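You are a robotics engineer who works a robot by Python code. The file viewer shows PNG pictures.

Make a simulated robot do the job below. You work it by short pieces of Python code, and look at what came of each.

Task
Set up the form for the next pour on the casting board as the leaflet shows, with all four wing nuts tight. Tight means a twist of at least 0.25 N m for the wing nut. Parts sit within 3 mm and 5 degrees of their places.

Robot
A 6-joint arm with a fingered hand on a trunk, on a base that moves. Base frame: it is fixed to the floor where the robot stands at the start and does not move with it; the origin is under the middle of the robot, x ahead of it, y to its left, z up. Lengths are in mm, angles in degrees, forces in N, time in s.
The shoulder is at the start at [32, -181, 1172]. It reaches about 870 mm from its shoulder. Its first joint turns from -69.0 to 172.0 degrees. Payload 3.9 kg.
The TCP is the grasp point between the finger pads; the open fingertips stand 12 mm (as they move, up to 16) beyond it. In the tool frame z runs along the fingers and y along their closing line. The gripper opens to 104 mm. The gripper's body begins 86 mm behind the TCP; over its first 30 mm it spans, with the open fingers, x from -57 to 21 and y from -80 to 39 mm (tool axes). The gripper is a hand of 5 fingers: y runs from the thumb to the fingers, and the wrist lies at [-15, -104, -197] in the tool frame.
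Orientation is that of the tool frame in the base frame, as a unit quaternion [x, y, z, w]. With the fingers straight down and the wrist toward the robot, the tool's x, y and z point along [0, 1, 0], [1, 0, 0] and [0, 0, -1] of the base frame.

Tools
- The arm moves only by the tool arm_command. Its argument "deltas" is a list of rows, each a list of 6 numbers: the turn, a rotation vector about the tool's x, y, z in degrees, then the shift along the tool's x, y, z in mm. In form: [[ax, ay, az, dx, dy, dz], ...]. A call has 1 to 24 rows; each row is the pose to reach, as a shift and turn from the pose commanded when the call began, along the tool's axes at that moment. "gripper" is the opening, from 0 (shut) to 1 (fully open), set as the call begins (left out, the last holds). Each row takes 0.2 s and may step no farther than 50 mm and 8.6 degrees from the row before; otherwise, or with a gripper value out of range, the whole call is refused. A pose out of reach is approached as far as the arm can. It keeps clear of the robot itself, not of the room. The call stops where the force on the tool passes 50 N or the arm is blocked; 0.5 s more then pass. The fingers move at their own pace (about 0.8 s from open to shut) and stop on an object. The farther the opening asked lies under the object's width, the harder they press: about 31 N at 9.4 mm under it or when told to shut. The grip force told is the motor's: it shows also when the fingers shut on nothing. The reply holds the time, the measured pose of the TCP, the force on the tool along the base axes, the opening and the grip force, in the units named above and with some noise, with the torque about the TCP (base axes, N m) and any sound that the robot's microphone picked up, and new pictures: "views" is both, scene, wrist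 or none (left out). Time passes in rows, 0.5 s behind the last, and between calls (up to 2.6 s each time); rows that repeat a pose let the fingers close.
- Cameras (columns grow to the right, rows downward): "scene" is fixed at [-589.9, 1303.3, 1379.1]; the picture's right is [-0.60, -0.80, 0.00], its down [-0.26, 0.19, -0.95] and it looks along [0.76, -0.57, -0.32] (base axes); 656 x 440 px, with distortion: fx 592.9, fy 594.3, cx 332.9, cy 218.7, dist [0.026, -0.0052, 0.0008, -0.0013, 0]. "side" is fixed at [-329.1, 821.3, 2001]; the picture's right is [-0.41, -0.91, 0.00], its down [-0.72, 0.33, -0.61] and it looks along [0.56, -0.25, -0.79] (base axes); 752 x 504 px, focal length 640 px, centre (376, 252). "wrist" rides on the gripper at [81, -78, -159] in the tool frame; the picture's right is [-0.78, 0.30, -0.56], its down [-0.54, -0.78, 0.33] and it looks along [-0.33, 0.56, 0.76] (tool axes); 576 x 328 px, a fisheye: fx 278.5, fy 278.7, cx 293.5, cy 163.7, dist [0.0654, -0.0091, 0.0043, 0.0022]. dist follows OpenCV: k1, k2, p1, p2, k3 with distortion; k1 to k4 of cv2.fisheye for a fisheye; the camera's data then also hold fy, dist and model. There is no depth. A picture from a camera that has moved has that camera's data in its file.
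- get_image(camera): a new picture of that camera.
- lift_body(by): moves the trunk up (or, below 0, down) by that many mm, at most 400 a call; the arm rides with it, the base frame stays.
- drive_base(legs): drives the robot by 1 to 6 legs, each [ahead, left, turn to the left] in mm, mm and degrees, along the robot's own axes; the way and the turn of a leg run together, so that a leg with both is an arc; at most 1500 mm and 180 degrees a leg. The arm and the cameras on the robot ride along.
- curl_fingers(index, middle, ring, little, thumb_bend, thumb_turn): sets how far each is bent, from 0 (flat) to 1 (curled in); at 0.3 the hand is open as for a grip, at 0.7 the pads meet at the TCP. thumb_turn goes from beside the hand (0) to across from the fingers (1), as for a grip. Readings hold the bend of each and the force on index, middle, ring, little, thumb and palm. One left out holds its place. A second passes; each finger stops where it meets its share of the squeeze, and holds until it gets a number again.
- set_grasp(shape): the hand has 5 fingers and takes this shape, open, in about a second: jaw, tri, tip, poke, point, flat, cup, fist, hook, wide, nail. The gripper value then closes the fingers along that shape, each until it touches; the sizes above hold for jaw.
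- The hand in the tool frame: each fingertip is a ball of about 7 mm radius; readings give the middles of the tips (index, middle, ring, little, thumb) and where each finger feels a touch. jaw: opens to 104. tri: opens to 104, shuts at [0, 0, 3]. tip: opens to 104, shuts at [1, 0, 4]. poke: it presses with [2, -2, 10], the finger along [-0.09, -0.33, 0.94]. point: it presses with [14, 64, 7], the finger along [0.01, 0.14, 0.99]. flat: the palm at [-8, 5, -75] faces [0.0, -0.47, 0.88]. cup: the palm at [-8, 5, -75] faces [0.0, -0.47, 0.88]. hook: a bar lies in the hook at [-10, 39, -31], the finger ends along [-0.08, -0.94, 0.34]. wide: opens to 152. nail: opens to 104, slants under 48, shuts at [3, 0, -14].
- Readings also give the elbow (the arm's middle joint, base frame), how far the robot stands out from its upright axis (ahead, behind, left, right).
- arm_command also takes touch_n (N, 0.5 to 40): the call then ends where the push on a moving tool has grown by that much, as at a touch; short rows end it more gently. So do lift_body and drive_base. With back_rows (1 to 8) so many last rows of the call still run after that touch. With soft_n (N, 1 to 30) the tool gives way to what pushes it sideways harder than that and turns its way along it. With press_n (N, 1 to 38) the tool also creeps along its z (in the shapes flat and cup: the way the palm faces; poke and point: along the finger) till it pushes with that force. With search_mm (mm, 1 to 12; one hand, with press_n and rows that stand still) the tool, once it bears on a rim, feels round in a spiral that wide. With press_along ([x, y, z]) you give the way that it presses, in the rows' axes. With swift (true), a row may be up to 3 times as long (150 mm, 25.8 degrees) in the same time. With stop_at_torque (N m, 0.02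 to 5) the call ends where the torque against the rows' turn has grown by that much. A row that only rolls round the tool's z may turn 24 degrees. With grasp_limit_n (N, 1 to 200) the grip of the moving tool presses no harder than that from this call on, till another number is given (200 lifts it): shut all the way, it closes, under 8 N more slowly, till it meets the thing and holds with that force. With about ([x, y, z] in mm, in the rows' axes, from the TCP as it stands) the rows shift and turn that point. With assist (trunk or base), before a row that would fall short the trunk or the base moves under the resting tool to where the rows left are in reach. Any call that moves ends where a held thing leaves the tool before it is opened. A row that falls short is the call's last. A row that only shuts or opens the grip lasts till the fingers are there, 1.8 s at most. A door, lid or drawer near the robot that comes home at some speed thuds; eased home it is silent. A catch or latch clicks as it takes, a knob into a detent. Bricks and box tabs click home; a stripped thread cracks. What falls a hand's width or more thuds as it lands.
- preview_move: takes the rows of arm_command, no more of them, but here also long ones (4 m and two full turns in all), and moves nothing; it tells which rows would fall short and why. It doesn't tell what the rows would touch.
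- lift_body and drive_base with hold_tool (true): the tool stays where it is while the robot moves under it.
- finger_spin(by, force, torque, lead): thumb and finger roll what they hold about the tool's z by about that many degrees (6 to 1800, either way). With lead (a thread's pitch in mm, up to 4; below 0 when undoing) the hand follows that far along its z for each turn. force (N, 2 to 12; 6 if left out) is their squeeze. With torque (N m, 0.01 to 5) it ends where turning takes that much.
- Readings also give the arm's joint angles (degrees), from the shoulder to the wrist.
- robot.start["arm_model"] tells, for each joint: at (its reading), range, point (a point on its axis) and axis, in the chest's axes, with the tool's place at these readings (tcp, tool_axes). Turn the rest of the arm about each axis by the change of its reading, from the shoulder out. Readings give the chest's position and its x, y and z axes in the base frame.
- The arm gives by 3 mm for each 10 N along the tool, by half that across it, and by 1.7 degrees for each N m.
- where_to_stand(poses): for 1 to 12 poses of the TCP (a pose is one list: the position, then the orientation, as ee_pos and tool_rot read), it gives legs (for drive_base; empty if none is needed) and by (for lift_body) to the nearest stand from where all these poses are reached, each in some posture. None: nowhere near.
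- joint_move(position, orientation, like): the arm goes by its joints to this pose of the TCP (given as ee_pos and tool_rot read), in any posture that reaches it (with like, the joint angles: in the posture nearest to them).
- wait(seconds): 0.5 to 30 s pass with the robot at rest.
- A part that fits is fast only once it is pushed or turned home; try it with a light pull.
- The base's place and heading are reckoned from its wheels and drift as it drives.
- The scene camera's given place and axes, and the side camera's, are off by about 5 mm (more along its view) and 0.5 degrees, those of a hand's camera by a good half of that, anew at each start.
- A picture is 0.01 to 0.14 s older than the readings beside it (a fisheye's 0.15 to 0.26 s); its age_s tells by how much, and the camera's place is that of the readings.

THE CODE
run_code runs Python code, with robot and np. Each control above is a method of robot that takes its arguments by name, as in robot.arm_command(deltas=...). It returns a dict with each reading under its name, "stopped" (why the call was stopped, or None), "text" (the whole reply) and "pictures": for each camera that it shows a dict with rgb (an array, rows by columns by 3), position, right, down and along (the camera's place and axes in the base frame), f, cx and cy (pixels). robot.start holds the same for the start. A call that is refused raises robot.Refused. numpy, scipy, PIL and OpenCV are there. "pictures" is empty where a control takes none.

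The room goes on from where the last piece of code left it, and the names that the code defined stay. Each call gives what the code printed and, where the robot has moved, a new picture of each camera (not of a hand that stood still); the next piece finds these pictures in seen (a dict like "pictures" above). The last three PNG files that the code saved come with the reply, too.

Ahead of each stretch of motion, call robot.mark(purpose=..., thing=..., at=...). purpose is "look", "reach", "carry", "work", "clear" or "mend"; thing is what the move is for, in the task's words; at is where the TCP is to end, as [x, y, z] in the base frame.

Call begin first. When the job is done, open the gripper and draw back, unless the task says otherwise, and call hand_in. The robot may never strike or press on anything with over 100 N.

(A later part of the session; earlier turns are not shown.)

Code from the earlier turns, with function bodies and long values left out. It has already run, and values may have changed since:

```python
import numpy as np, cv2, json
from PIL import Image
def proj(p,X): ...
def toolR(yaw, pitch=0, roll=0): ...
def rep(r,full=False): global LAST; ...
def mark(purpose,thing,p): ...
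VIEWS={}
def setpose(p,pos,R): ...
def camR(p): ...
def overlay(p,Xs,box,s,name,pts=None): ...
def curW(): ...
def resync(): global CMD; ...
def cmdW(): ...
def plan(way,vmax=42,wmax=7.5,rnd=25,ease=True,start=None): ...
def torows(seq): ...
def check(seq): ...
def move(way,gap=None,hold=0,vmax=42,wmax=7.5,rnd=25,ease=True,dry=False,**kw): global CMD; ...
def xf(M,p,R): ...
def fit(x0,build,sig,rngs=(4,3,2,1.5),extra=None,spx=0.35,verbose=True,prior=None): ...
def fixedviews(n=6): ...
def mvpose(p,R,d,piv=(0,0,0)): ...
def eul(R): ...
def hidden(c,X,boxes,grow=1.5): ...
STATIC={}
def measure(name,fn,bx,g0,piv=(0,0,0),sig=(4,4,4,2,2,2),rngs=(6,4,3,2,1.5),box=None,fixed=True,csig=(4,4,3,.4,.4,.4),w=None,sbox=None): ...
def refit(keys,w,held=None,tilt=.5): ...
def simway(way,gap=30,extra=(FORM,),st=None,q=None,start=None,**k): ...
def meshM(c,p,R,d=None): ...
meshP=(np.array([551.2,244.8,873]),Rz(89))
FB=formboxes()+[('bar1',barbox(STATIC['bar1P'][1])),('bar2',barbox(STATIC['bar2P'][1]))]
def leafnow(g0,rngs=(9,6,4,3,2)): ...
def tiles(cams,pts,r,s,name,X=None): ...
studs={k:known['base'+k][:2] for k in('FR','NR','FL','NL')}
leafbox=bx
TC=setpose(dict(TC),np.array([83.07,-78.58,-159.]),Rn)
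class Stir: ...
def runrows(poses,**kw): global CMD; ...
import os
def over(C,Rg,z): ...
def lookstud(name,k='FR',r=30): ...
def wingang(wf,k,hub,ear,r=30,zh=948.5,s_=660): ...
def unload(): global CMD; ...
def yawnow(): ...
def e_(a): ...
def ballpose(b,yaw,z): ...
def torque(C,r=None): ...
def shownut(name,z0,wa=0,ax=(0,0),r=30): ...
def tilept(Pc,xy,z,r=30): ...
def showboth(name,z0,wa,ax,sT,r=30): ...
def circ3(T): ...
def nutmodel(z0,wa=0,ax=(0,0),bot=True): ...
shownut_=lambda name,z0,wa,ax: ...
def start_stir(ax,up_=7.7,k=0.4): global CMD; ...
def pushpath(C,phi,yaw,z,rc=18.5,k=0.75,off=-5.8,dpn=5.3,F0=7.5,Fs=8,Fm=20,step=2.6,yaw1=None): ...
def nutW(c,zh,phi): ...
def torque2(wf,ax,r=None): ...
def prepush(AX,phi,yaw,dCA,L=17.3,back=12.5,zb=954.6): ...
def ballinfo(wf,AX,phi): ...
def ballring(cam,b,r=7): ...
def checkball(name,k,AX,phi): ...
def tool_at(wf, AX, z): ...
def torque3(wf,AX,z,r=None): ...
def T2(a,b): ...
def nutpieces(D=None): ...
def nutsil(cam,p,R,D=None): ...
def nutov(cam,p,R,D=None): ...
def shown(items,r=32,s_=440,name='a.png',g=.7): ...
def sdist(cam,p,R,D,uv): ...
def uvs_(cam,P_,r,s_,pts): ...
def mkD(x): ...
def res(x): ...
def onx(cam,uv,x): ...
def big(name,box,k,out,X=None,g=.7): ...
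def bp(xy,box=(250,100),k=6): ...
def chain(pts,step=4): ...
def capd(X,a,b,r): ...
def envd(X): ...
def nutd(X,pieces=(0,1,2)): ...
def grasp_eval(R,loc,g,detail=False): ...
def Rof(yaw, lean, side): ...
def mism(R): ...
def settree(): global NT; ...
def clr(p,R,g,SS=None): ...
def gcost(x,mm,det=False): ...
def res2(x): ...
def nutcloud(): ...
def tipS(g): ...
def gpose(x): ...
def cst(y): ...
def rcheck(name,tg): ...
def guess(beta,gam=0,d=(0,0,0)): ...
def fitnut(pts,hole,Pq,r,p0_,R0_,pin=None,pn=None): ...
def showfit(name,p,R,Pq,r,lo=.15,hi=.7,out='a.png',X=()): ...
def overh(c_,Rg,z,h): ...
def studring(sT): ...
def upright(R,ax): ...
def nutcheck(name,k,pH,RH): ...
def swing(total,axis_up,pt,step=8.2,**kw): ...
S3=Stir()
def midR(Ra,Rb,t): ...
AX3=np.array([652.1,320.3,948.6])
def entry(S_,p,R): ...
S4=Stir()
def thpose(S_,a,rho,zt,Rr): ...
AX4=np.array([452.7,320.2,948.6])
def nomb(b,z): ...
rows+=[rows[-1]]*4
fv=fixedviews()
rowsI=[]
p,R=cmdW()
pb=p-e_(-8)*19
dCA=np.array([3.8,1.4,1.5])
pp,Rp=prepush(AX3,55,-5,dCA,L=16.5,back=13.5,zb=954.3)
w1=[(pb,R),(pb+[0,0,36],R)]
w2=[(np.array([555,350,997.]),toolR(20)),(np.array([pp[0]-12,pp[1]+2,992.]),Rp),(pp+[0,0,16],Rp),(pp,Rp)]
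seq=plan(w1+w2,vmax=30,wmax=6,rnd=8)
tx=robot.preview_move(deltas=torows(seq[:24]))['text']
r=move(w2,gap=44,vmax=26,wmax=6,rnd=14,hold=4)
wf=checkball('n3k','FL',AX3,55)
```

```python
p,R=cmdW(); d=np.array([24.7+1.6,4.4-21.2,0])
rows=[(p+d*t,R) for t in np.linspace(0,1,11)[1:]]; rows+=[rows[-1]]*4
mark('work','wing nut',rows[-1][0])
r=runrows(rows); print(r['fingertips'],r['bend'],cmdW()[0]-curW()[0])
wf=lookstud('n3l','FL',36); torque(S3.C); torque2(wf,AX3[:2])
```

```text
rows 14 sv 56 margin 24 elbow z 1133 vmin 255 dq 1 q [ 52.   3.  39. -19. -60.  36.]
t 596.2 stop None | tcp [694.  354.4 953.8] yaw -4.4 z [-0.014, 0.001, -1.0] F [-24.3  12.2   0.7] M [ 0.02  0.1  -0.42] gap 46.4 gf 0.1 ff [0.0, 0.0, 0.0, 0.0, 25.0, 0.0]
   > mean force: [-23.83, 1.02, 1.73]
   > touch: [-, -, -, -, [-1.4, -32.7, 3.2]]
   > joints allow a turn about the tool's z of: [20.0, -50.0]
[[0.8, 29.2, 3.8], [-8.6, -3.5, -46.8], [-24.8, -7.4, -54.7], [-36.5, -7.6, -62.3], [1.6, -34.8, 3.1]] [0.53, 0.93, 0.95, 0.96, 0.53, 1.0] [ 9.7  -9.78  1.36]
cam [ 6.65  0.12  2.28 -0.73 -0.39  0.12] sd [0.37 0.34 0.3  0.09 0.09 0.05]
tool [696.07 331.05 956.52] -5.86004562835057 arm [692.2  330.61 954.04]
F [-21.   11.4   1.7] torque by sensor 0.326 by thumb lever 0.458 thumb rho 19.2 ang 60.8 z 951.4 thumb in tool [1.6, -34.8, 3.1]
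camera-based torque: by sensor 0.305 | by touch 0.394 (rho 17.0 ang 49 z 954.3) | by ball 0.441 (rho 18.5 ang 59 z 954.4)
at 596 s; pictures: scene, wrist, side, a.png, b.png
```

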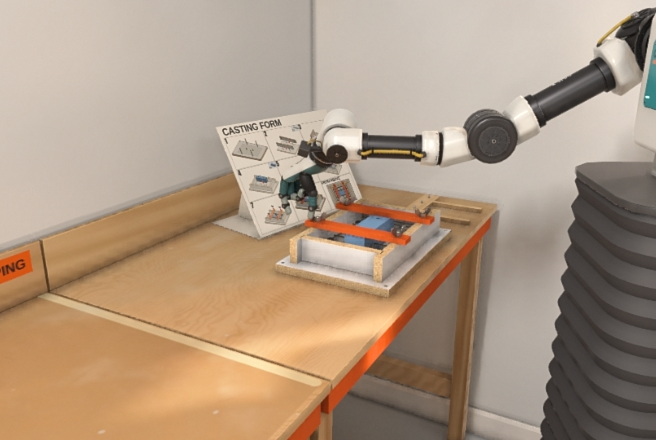

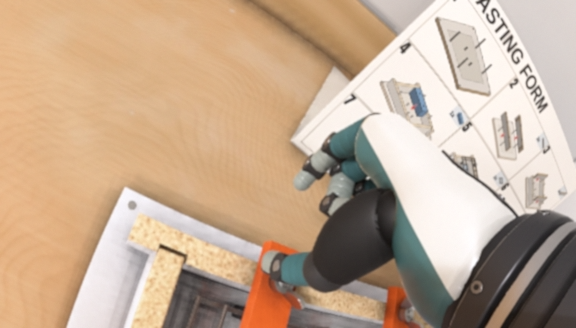

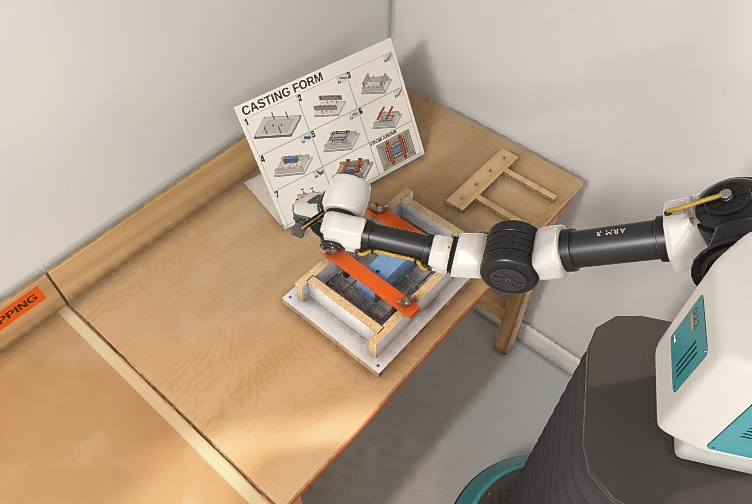

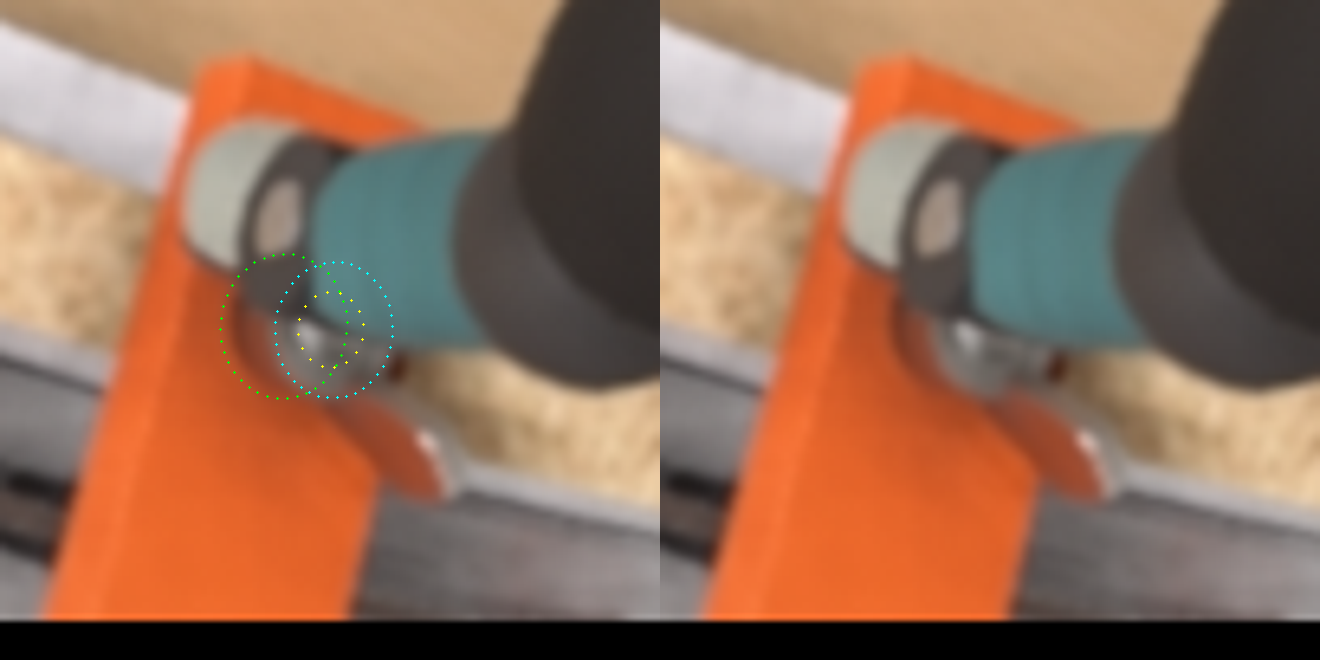

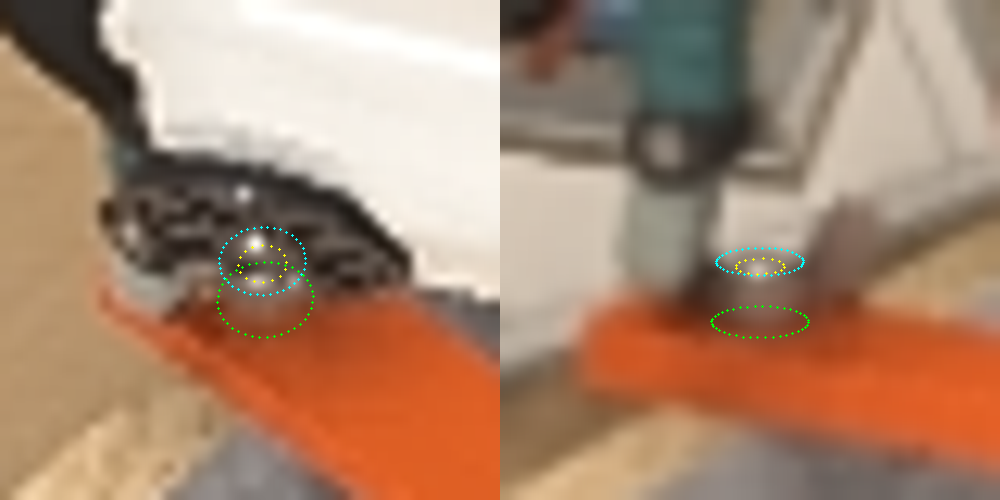

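```python
p,R=cmdW(); pb=p+np.array([-9.7,9.8,0])+e_(150)*8
w1=[(pb,R),(pb+[0,0,45],R)]
def wristcam(p_,R_):
    c=dict(VIEWS['n3l']); Rc_=R_@camR(TC); return setpose(c,p_+R_@TC['position'],Rc_)
corn=np.array([[440,65,926],[665,65,926],[665,425,926],[440,425,926],[552,245,926]],float)
for P_,y in (((540,60,1100),-5),((520,80,1120),-5),((500,60,1130),0),((520,20,1130),15),((560,0,1130),20),((560,-20,1150),35),((560,0,1150),45),((600,0,1130),50)):
    P_=np.array(P_,float); Rf=toolR(y)
    o,q_=simway(w1+[(np.array([640,250,1060.]),toolR((y-5)/2)),(P_,Rf)],104,extra=FB)
    try: uv=proj(wristcam(P_,Rf),corn).round().tolist()
    except Exception as e: uv=e
    print(P_,y,{k:o[k] for k in('leaf','room','armroom','sv','mg','err')},q_.round(),uv)
```

```text
[ 540.   60. 1100.] -5 {'leaf': 100, 'room': 348, 'armroom': 116, 'sv': 4, 'mg': 17, 'err': -24} [-17.  93. 122.  49. -62.  77.] [[182.0, 320.0], [241.0, 156.0], [23.0, 31.0], [-97.0, 170.0], [76.0, 162.0]]
[ 520.   80. 1120.] -5 {'leaf': 100, 'room': 368, 'armroom': 117, 'sv': 4, 'mg': 13, 'err': -23} [-14.  94. 127.  50. -67.  81.] [[199.0, 306.0], [251.0, 156.0], [45.0, 38.0], [-66.0, 170.0], [101.0, 162.0]]
[ 500.   60. 1130.] 0 {'leaf': 100, 'room': 371, 'armroom': 112, 'sv': 10, 'mg': 12, 'err': -92} [  6.  67. 132.  54. -95.  58.] [[183.0, 283.0], [249.0, 147.0], [66.0, 21.0], [-50.0, 128.0], [105.0, 137.0]]
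[ 520.   20. 1130.] 15 {'leaf': 100, 'room': 335, 'armroom': 118, 'sv': 7, 'mg': 20, 'err': -141} [ -1.  80. 124.  68. -70.  40.] [[138.0, 266.0], [245.0, 153.0], [105.0, 1.0], [-23.0, 62.0], [108.0, 107.0]]
[ 560.    0. 1130.] 20 {'leaf': 100, 'room': 298, 'armroom': 114, 'sv': 0, 'mg': 23, 'err': -90} [-18. 104. 110.  81. -38.  35.] [[100.0, 269.0], [226.0, 161.0], [101.0, -2.0], [-32.0, 50.0], [89.0, 104.0]]
[ 560.  -20. 1150.] 35 {'leaf': 100, 'room': 267, 'armroom': 115, 'sv': 5, 'mg': 24, 'err': -85} [  9.  80. 104.  80. -66.   6.] [[92.0, 225.0], [234.0, 164.0], [157.0, -1.0], [35.0, 13.0], [124.0, 84.0]]
[ 560.    0. 1150.] 45 {'leaf': 100, 'room': 249, 'armroom': 114, 'sv': 9, 'mg': 25, 'err': -57} [ -6. 100. 100. 103. -46.  -8.] [[101.0, 221.0], [250.0, 184.0], [198.0, 13.0], [80.0, 9.0], [155.0, 90.0]]
[ 600.    0. 1130.] 50 {'leaf': 100, 'room': 187, 'armroom': 138, 'sv': 29, 'mg': 25, 'err': 0} [ 19.  74.  85.  89. -74. -27.] [[71.0, 214.0], [237.0, 189.0], [200.0, 8.0], [79.0, -5.0], [145.0, 81.0]]
at 596 s; pictures: none, as the robot has not moved
```

```python
for P_,y in (((620,100,1090),0),((620,60,1090),15),((610,80,1100),30),((620,40,1100),40),((600,120,1110),40),((580,150,1120),50),((600,100,1120),60),((560,200,1120),60),((640,0,1080),30)):
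    P_=np.array(P_,float); Rf=toolR(y)
    o,q_=simway(w1+[(np.array([650,270,1050.]),toolR(-5+(y+5)*.3)),(P_,Rf)],104,extra=FB)
    uv=proj(wristcam(P_,Rf),corn).round().tolist()
    print(P_,y,{k:o[k] for k in('leaf','room','armroom','sv','mg','err')},q_.round(),uv)
```

```text
[ 620.  100. 1090.] 0 {'leaf': 100, 'room': 371, 'armroom': 269, 'sv': 56, 'mg': 23, 'err': 0} [ 26.  40.  98.  24. -91.  28.] [[183.0, 396.0], [253.0, 221.0], [19.0, 66.0], [-113.0, 222.0], [73.0, 229.0]]
[ 620.   60. 1090.] 15 {'leaf': 100, 'room': 301, 'armroom': 194, 'sv': 51, 'mg': 25, 'err': 0} [ 19.  55.  97.  46. -78.  18.] [[109.0, 362.0], [234.0, 211.0], [62.0, 19.0], [-93.0, 109.0], [61.0, 164.0]]
[ 610.   80. 1100.] 30 {'leaf': 100, 'room': 295, 'armroom': 188, 'sv': 49, 'mg': 25, 'err': 0} [ 20.  57.  98.  57. -78.   5.] [[98.0, 336.0], [252.0, 228.0], [134.0, 19.0], [-19.0, 59.0], [104.0, 144.0]]
[ 620.   40. 1100.] 40 {'leaf': 100, 'room': 240, 'armroom': 175, 'sv': 45, 'mg': 25, 'err': 0} [ 23.  62.  88.  70. -76. -13.] [[57.0, 279.0], [235.0, 210.0], [160.0, 3.0], [17.0, 13.0], [109.0, 104.0]]
[ 600.  120. 1110.] 40 {'leaf': 100, 'room': 320, 'armroom': 215, 'sv': 55, 'mg': 25, 'err': 0} [ 26.  52.  99.  59. -84.  -3.] [[107.0, 342.0], [268.0, 259.0], [181.0, 42.0], [32.0, 58.0], [139.0, 161.0]]
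[ 580.  150. 1120.] 50 {'leaf': 100, 'room': 337, 'armroom': 225, 'sv': 56, 'mg': 23, 'err': 0} [ 27.  50. 102.  63. -88.  -9.] [[115.0, 340.0], [280.0, 286.0], [224.0, 67.0], [82.0, 60.0], [172.0, 175.0]]
[ 600.  100. 1120.] 60 {'leaf': 100, 'room': 278, 'armroom': 213, 'sv': 54, 'mg': 25, 'err': 0} [ 32.  55.  89.  74. -89. -28.] [[76.0, 276.0], [256.0, 265.0], [238.0, 53.0], [110.0, 24.0], [170.0, 135.0]]
[ 560.  200. 1120.] 60 {'leaf': 100, 'room': 378, 'armroom': 268, 'sv': 56, 'mg': 20, 'err': 0} [ 31.  42. 104.  61. -95. -15.] [[121.0, 363.0], [290.0, 329.0], [262.0, 104.0], [124.0, 79.0], [200.0, 208.0]]
[ 640.    0. 1080.] 30 {'leaf': 100, 'room': 215, 'armroom': 177, 'sv': 45, 'mg': 25, 'err': 0} [ 22.  61.  82.  65. -72. -10.] [[26.0, 285.0], [206.0, 182.0], [102.0, -21.0], [-51.0, 13.0], [56.0, 90.0]]
at 596 s; pictures: none, as the robot has not moved
```

```python
Pf=np.array([610,80,1100.]); Rf=toolR(32)
s1=plan([(pb,R),(pb+[0,0,22],R)],vmax=12,rnd=6,ease=False)
s2=plan([(pb+[0,0,55],R),(np.array([650,270,1050.]),toolR(6)),(Pf,Rf)],vmax=38,wmax=6,rnd=25,start=s1[-1])
seq=s1+s2+[s2[-1]]*2; print(check(seq))
tx=robot.preview_move(deltas=torows(seq))['text']; assert tx.startswith('every row'),tx
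mark('clear','wing nut',Pf)
r=rep(robot.arm_command(deltas=torows(seq),gripper=1.0)); resync()
wf,_=measure('fin',None,None,None)
print(STATIC.keys())
```

```text
rows 16 sv 49 margin 25 elbow z 1107 vmin -60 dq 12 q [ 21.  58.  97.  59. -78.   2.]
t 599.7 stop None | tcp [ 618.   102.5 1099.3] yaw 32.9 z [-0.001, -0.004, -1.0] F [0.5 0.2 0. ] M [-0.02  0.02  0.  ] gap 91.8 gf 0.0 ff [0.1, 0.0, 0.1, 0.1, 0.1, 0.0]
   > mean force: [0.12, 0.34, -0.17]
   > joints allow a turn about the tool's z of: [100.0, -60.0]
cam [ 2.52  2.48  2.9  -0.48  0.06  0.13] sd [0.51 0.28 0.19 0.04 0.07 0.03]
dict_keys(['far', 'near', 'eR', 'eL', 'coreP', 'bar1P', 'bar2P'])
at 603 s; pictures: scene, wrist, side, a.png
```

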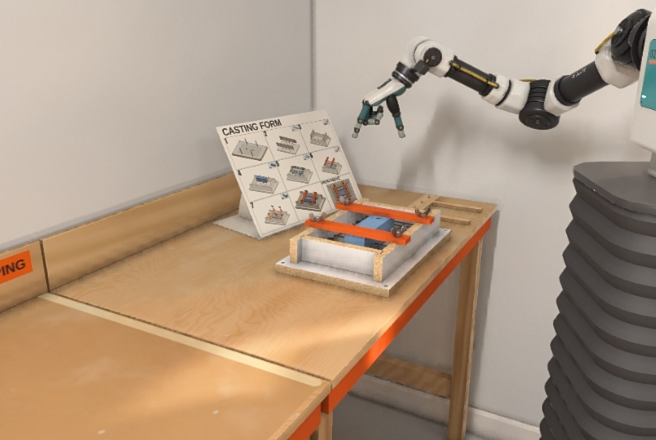

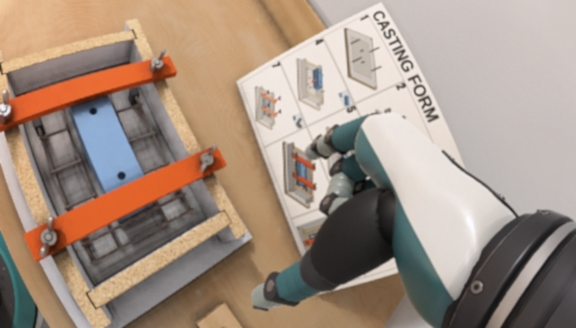

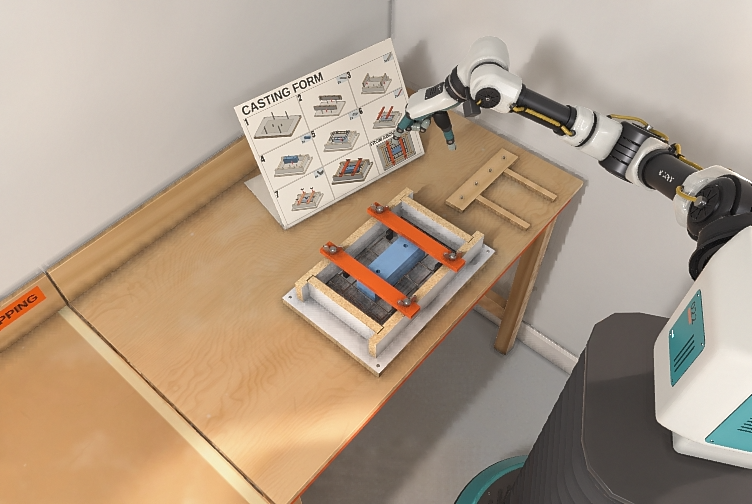

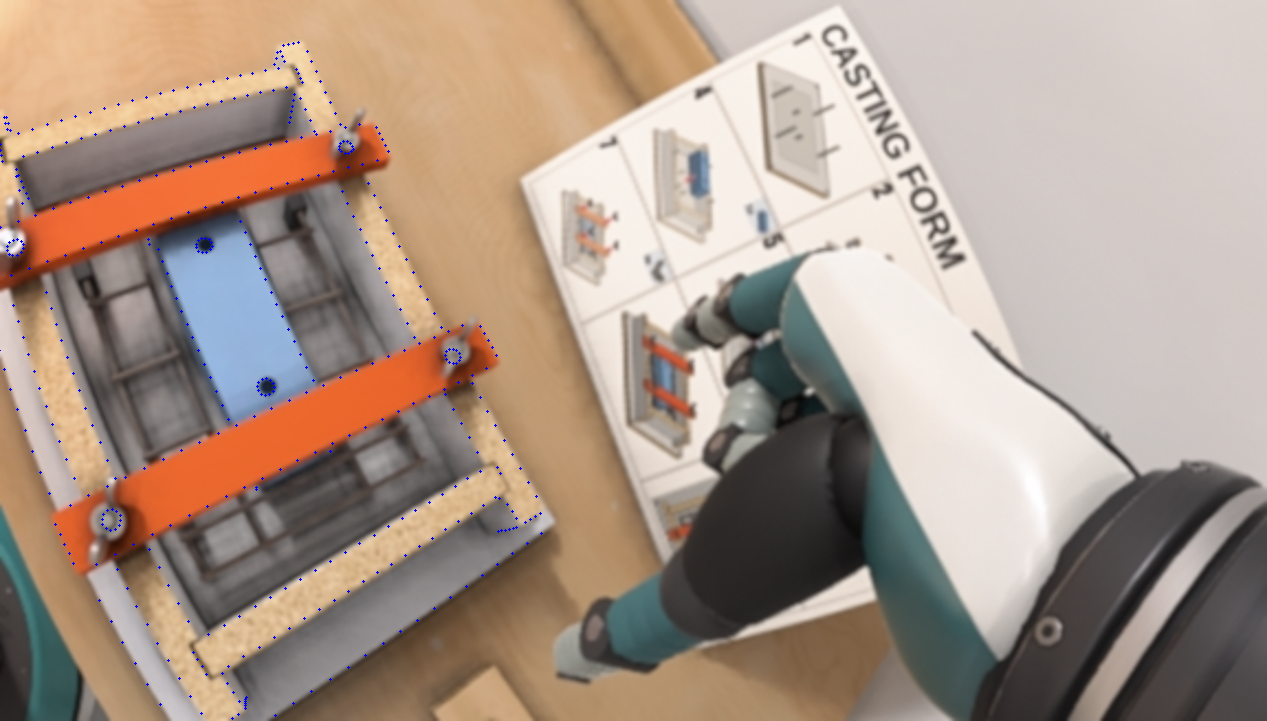

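```python
old={k:v[1] for k,v in STATIC.items()}
wr=refit(list(STATIC.keys()),wf)
print({k:(STATIC[k][1][0]-old[k][0]).round(1) for k in old})
print(meshP)
```

```text
far [651.91 244.22 874.08] [89.58 -0.01 -0.13]
near [452.15 244.15 874.  ] [-90.    -0.13  -0.08]
eR [552.53  94.66 874.23] [ 0.17  0.02 -0.03]
eL [552.98 394.24 873.51] [ 0.18 -0.13 -0.03]
coreP [552.62 244.25 872.59] [89.95  0.1   0.4 ]
bar1P [553.29 319.81 927.82] [-0.72 -0.2  -0.27]
bar2P [552.31 169.92 927.93] [179.32   0.22   1.01]
{'far': array([-0.5,  0. ,  1. ]), 'near': array([-0.6,  0.3,  1. ]), 'eR': array([ 0. , -0.7,  1.2]), 'eL': array([-0. ,  0. ,  0.5]), 'coreP': array([ 0.8, -0.1, -0.2]), 'bar1P': array([-0.3,  0.1, -0.2]), 'bar2P': array([-0.8, -0.2, -0.2])}
(array([551.2, 244.8, 873. ]), array([[ 0.02, -1.  ,  0.  ],
       [ 1.  ,  0.02,  0.  ],
       [ 0.  ,  0.  ,  1.  ]]))
at 606 s; pictures: none, as the robot has not moved
```

```python
s_c,c_c=fixedviews(8); boxes=[v[2](v[1]) for v in STATIC.values() if v[2]]; cams=[wr,s_c]; mods=[]
for cam in cams:
    m=meshM(cam,*meshP); k=~hidden(cam,xf(m,*meshP)[0],boxes,1.5); mods.append(tuple(a[k] for a in m)); print(k.sum())
for use in ([0],[1],[0,1]):
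    x,sd=fit(np.zeros(6),lambda x:[(cams[i],xf(mods[i],*mvpose(*meshP,x))) for i in use],(4,4,.5,.3,.3,3),rngs=(5,4,3,2,1.5),verbose=False); g=mvpose(*meshP,x)
    print(use,g[0],eul(g[1]),sd)
c2=dict(wr); c2['rgb']=(255*(wr['rgb']/255.)**.75).astype(np.uint8)
lb=leafnow((leafbox[0],leafbox[1]),rngs=(4,3,2))
overlay(c2,[(xf(mods[0],*g)[0],(0,255,0))],(0,20,260,328),4,'a.png')
c3=dict(s_c); c3['rgb']=(255*(s_c['rgb']/255.)**.75).astype(np.uint8)
overlay(c3,[(xf(mods[1],*g)[0],(0,255,0))],(270,175,510,385),5,'c.png')
```

```text
98
90
[0] [551.04 244.86 873.18] [88.69 -0.23 -0.01] [0.17 0.19 0.39 0.25 0.26 0.1 ]
[1] [551.17 242.73 873.04] [88.57  0.09  0.15] [0.3  0.44 0.49 0.25 0.22 0.16]
[0, 1] [550.65 244.44 874.22] [88.67 -0.21  0.17] [0.14 0.16 0.26 0.19 0.18 0.08]
n,med px [(93, 0.16), (86, 0.11)]
leaflet [855.44  80.33 988.7 ] off home [14.04 -1.96 -0.08] rot [  0.22   0.01 -13.32]
at 612 s; pictures: b.png, a.png, c.png
```

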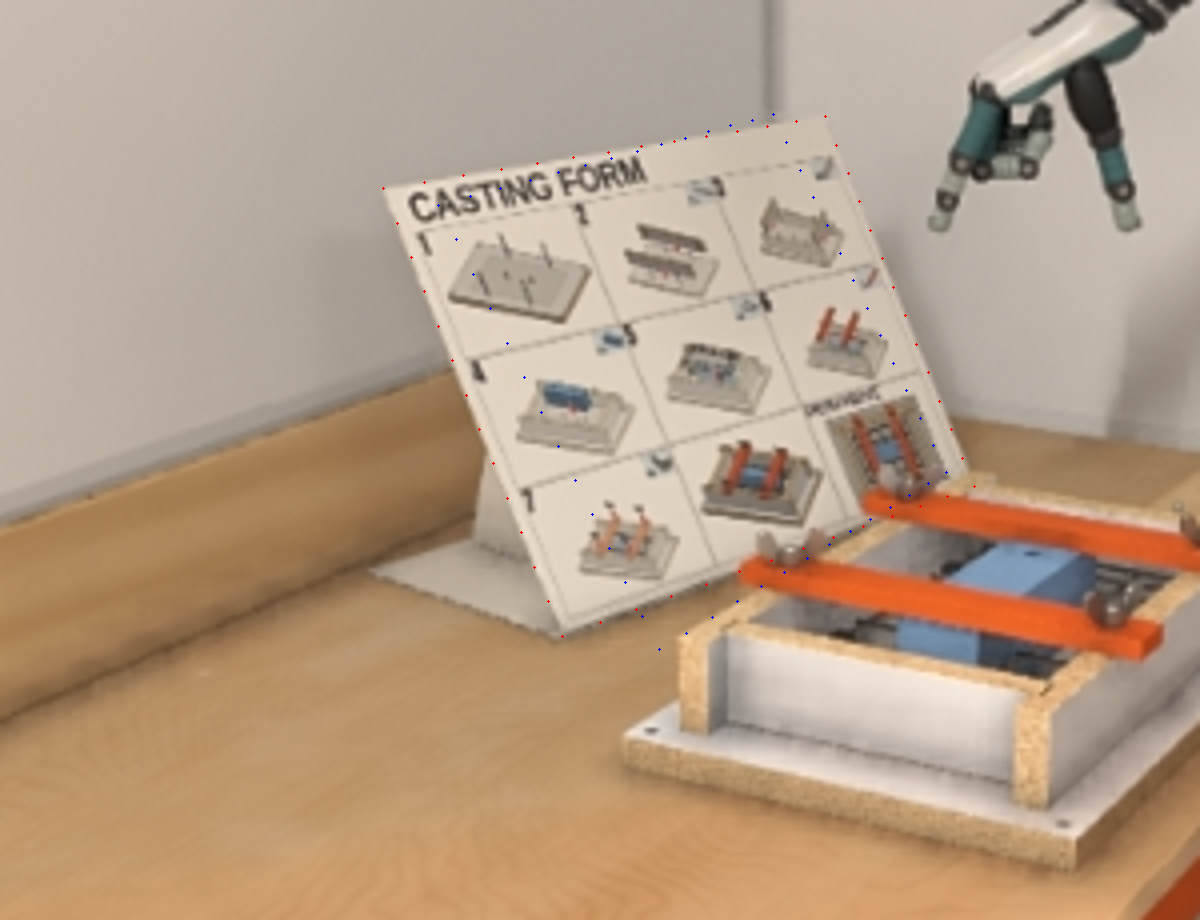

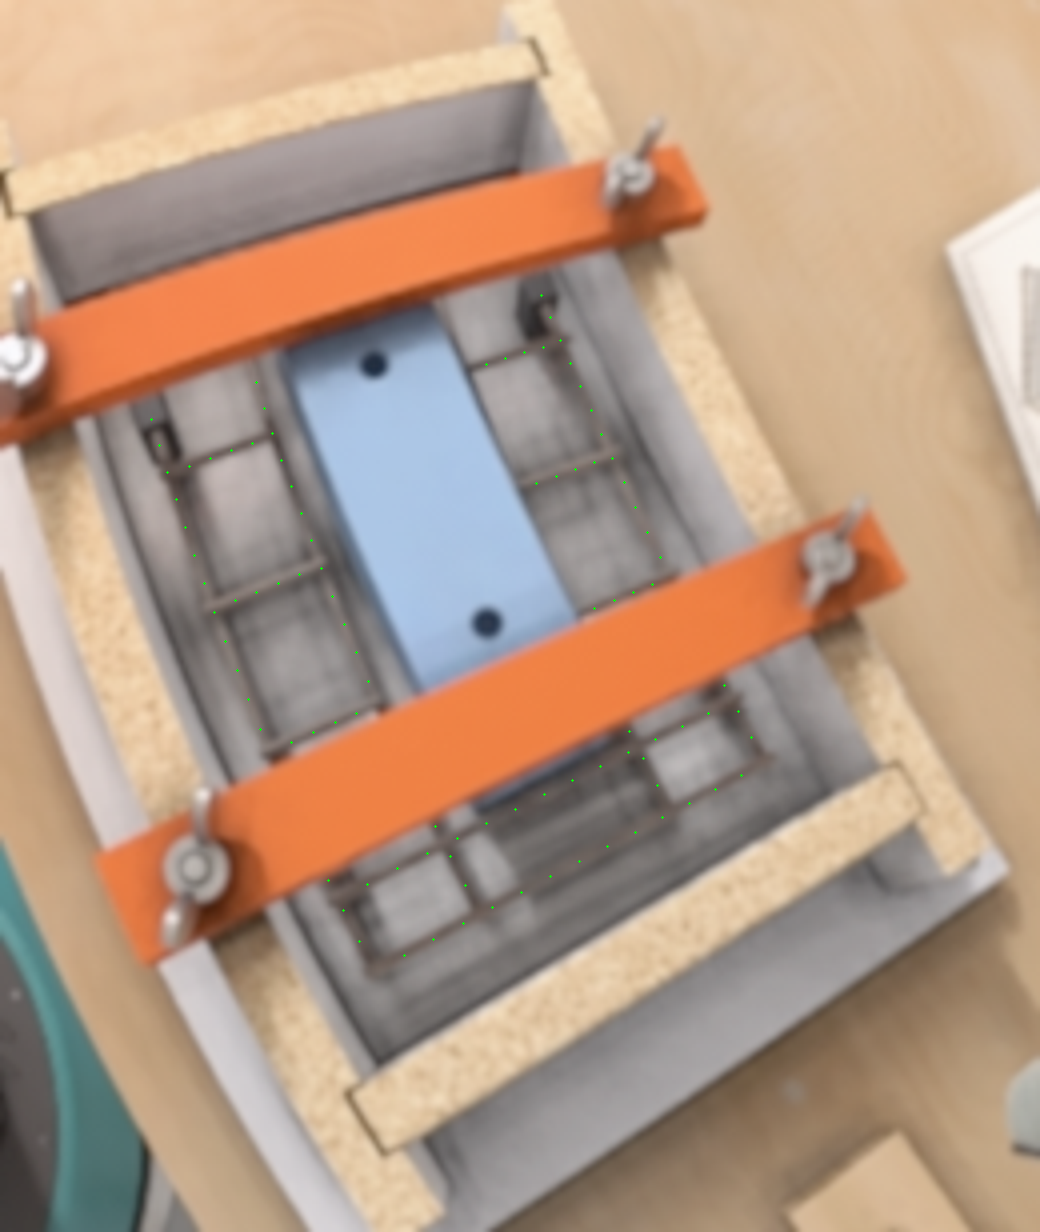

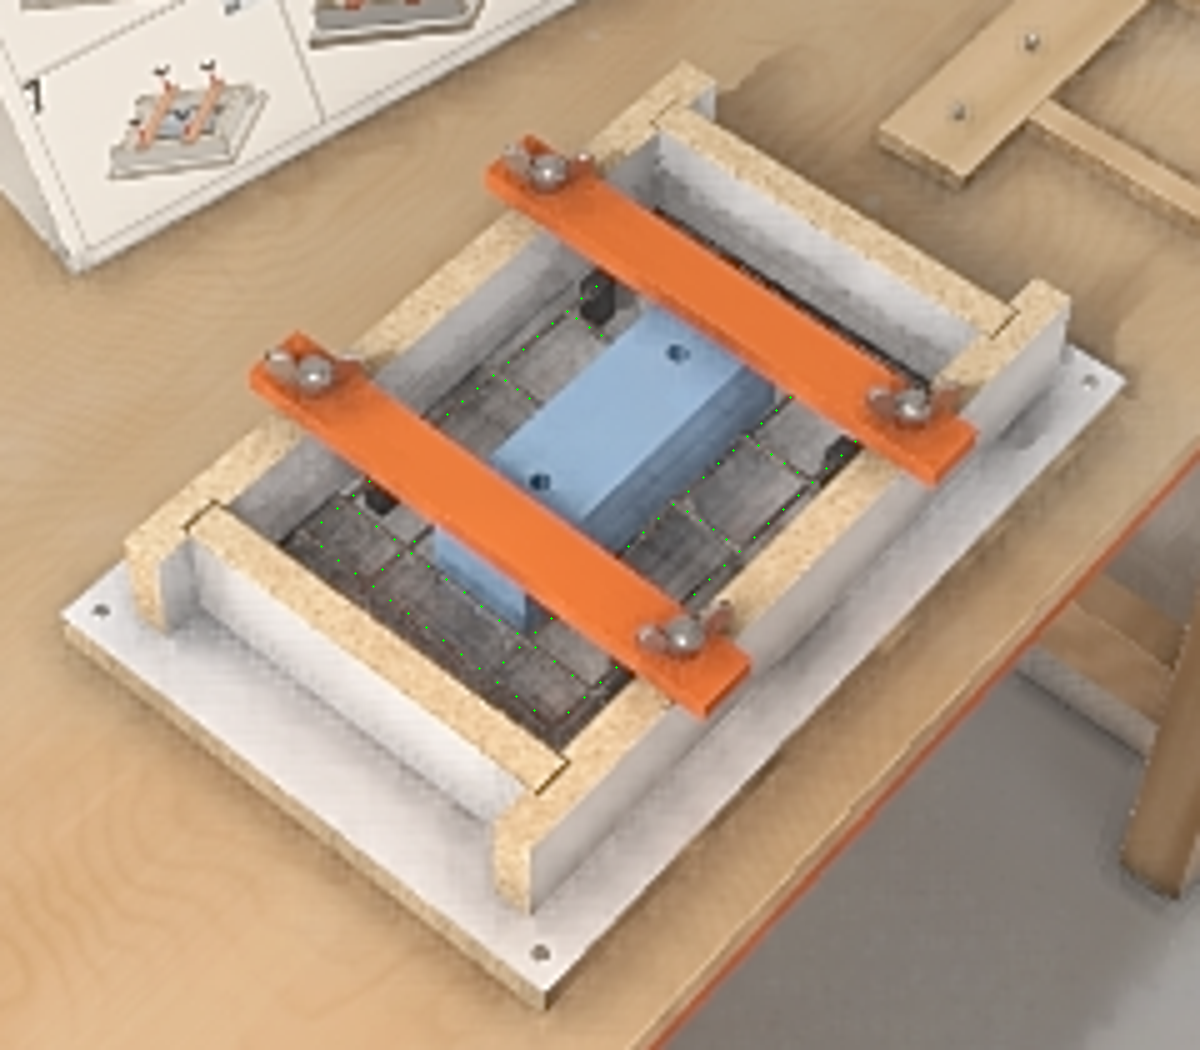

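Request:
hand_in()

```text
Handed in.
```

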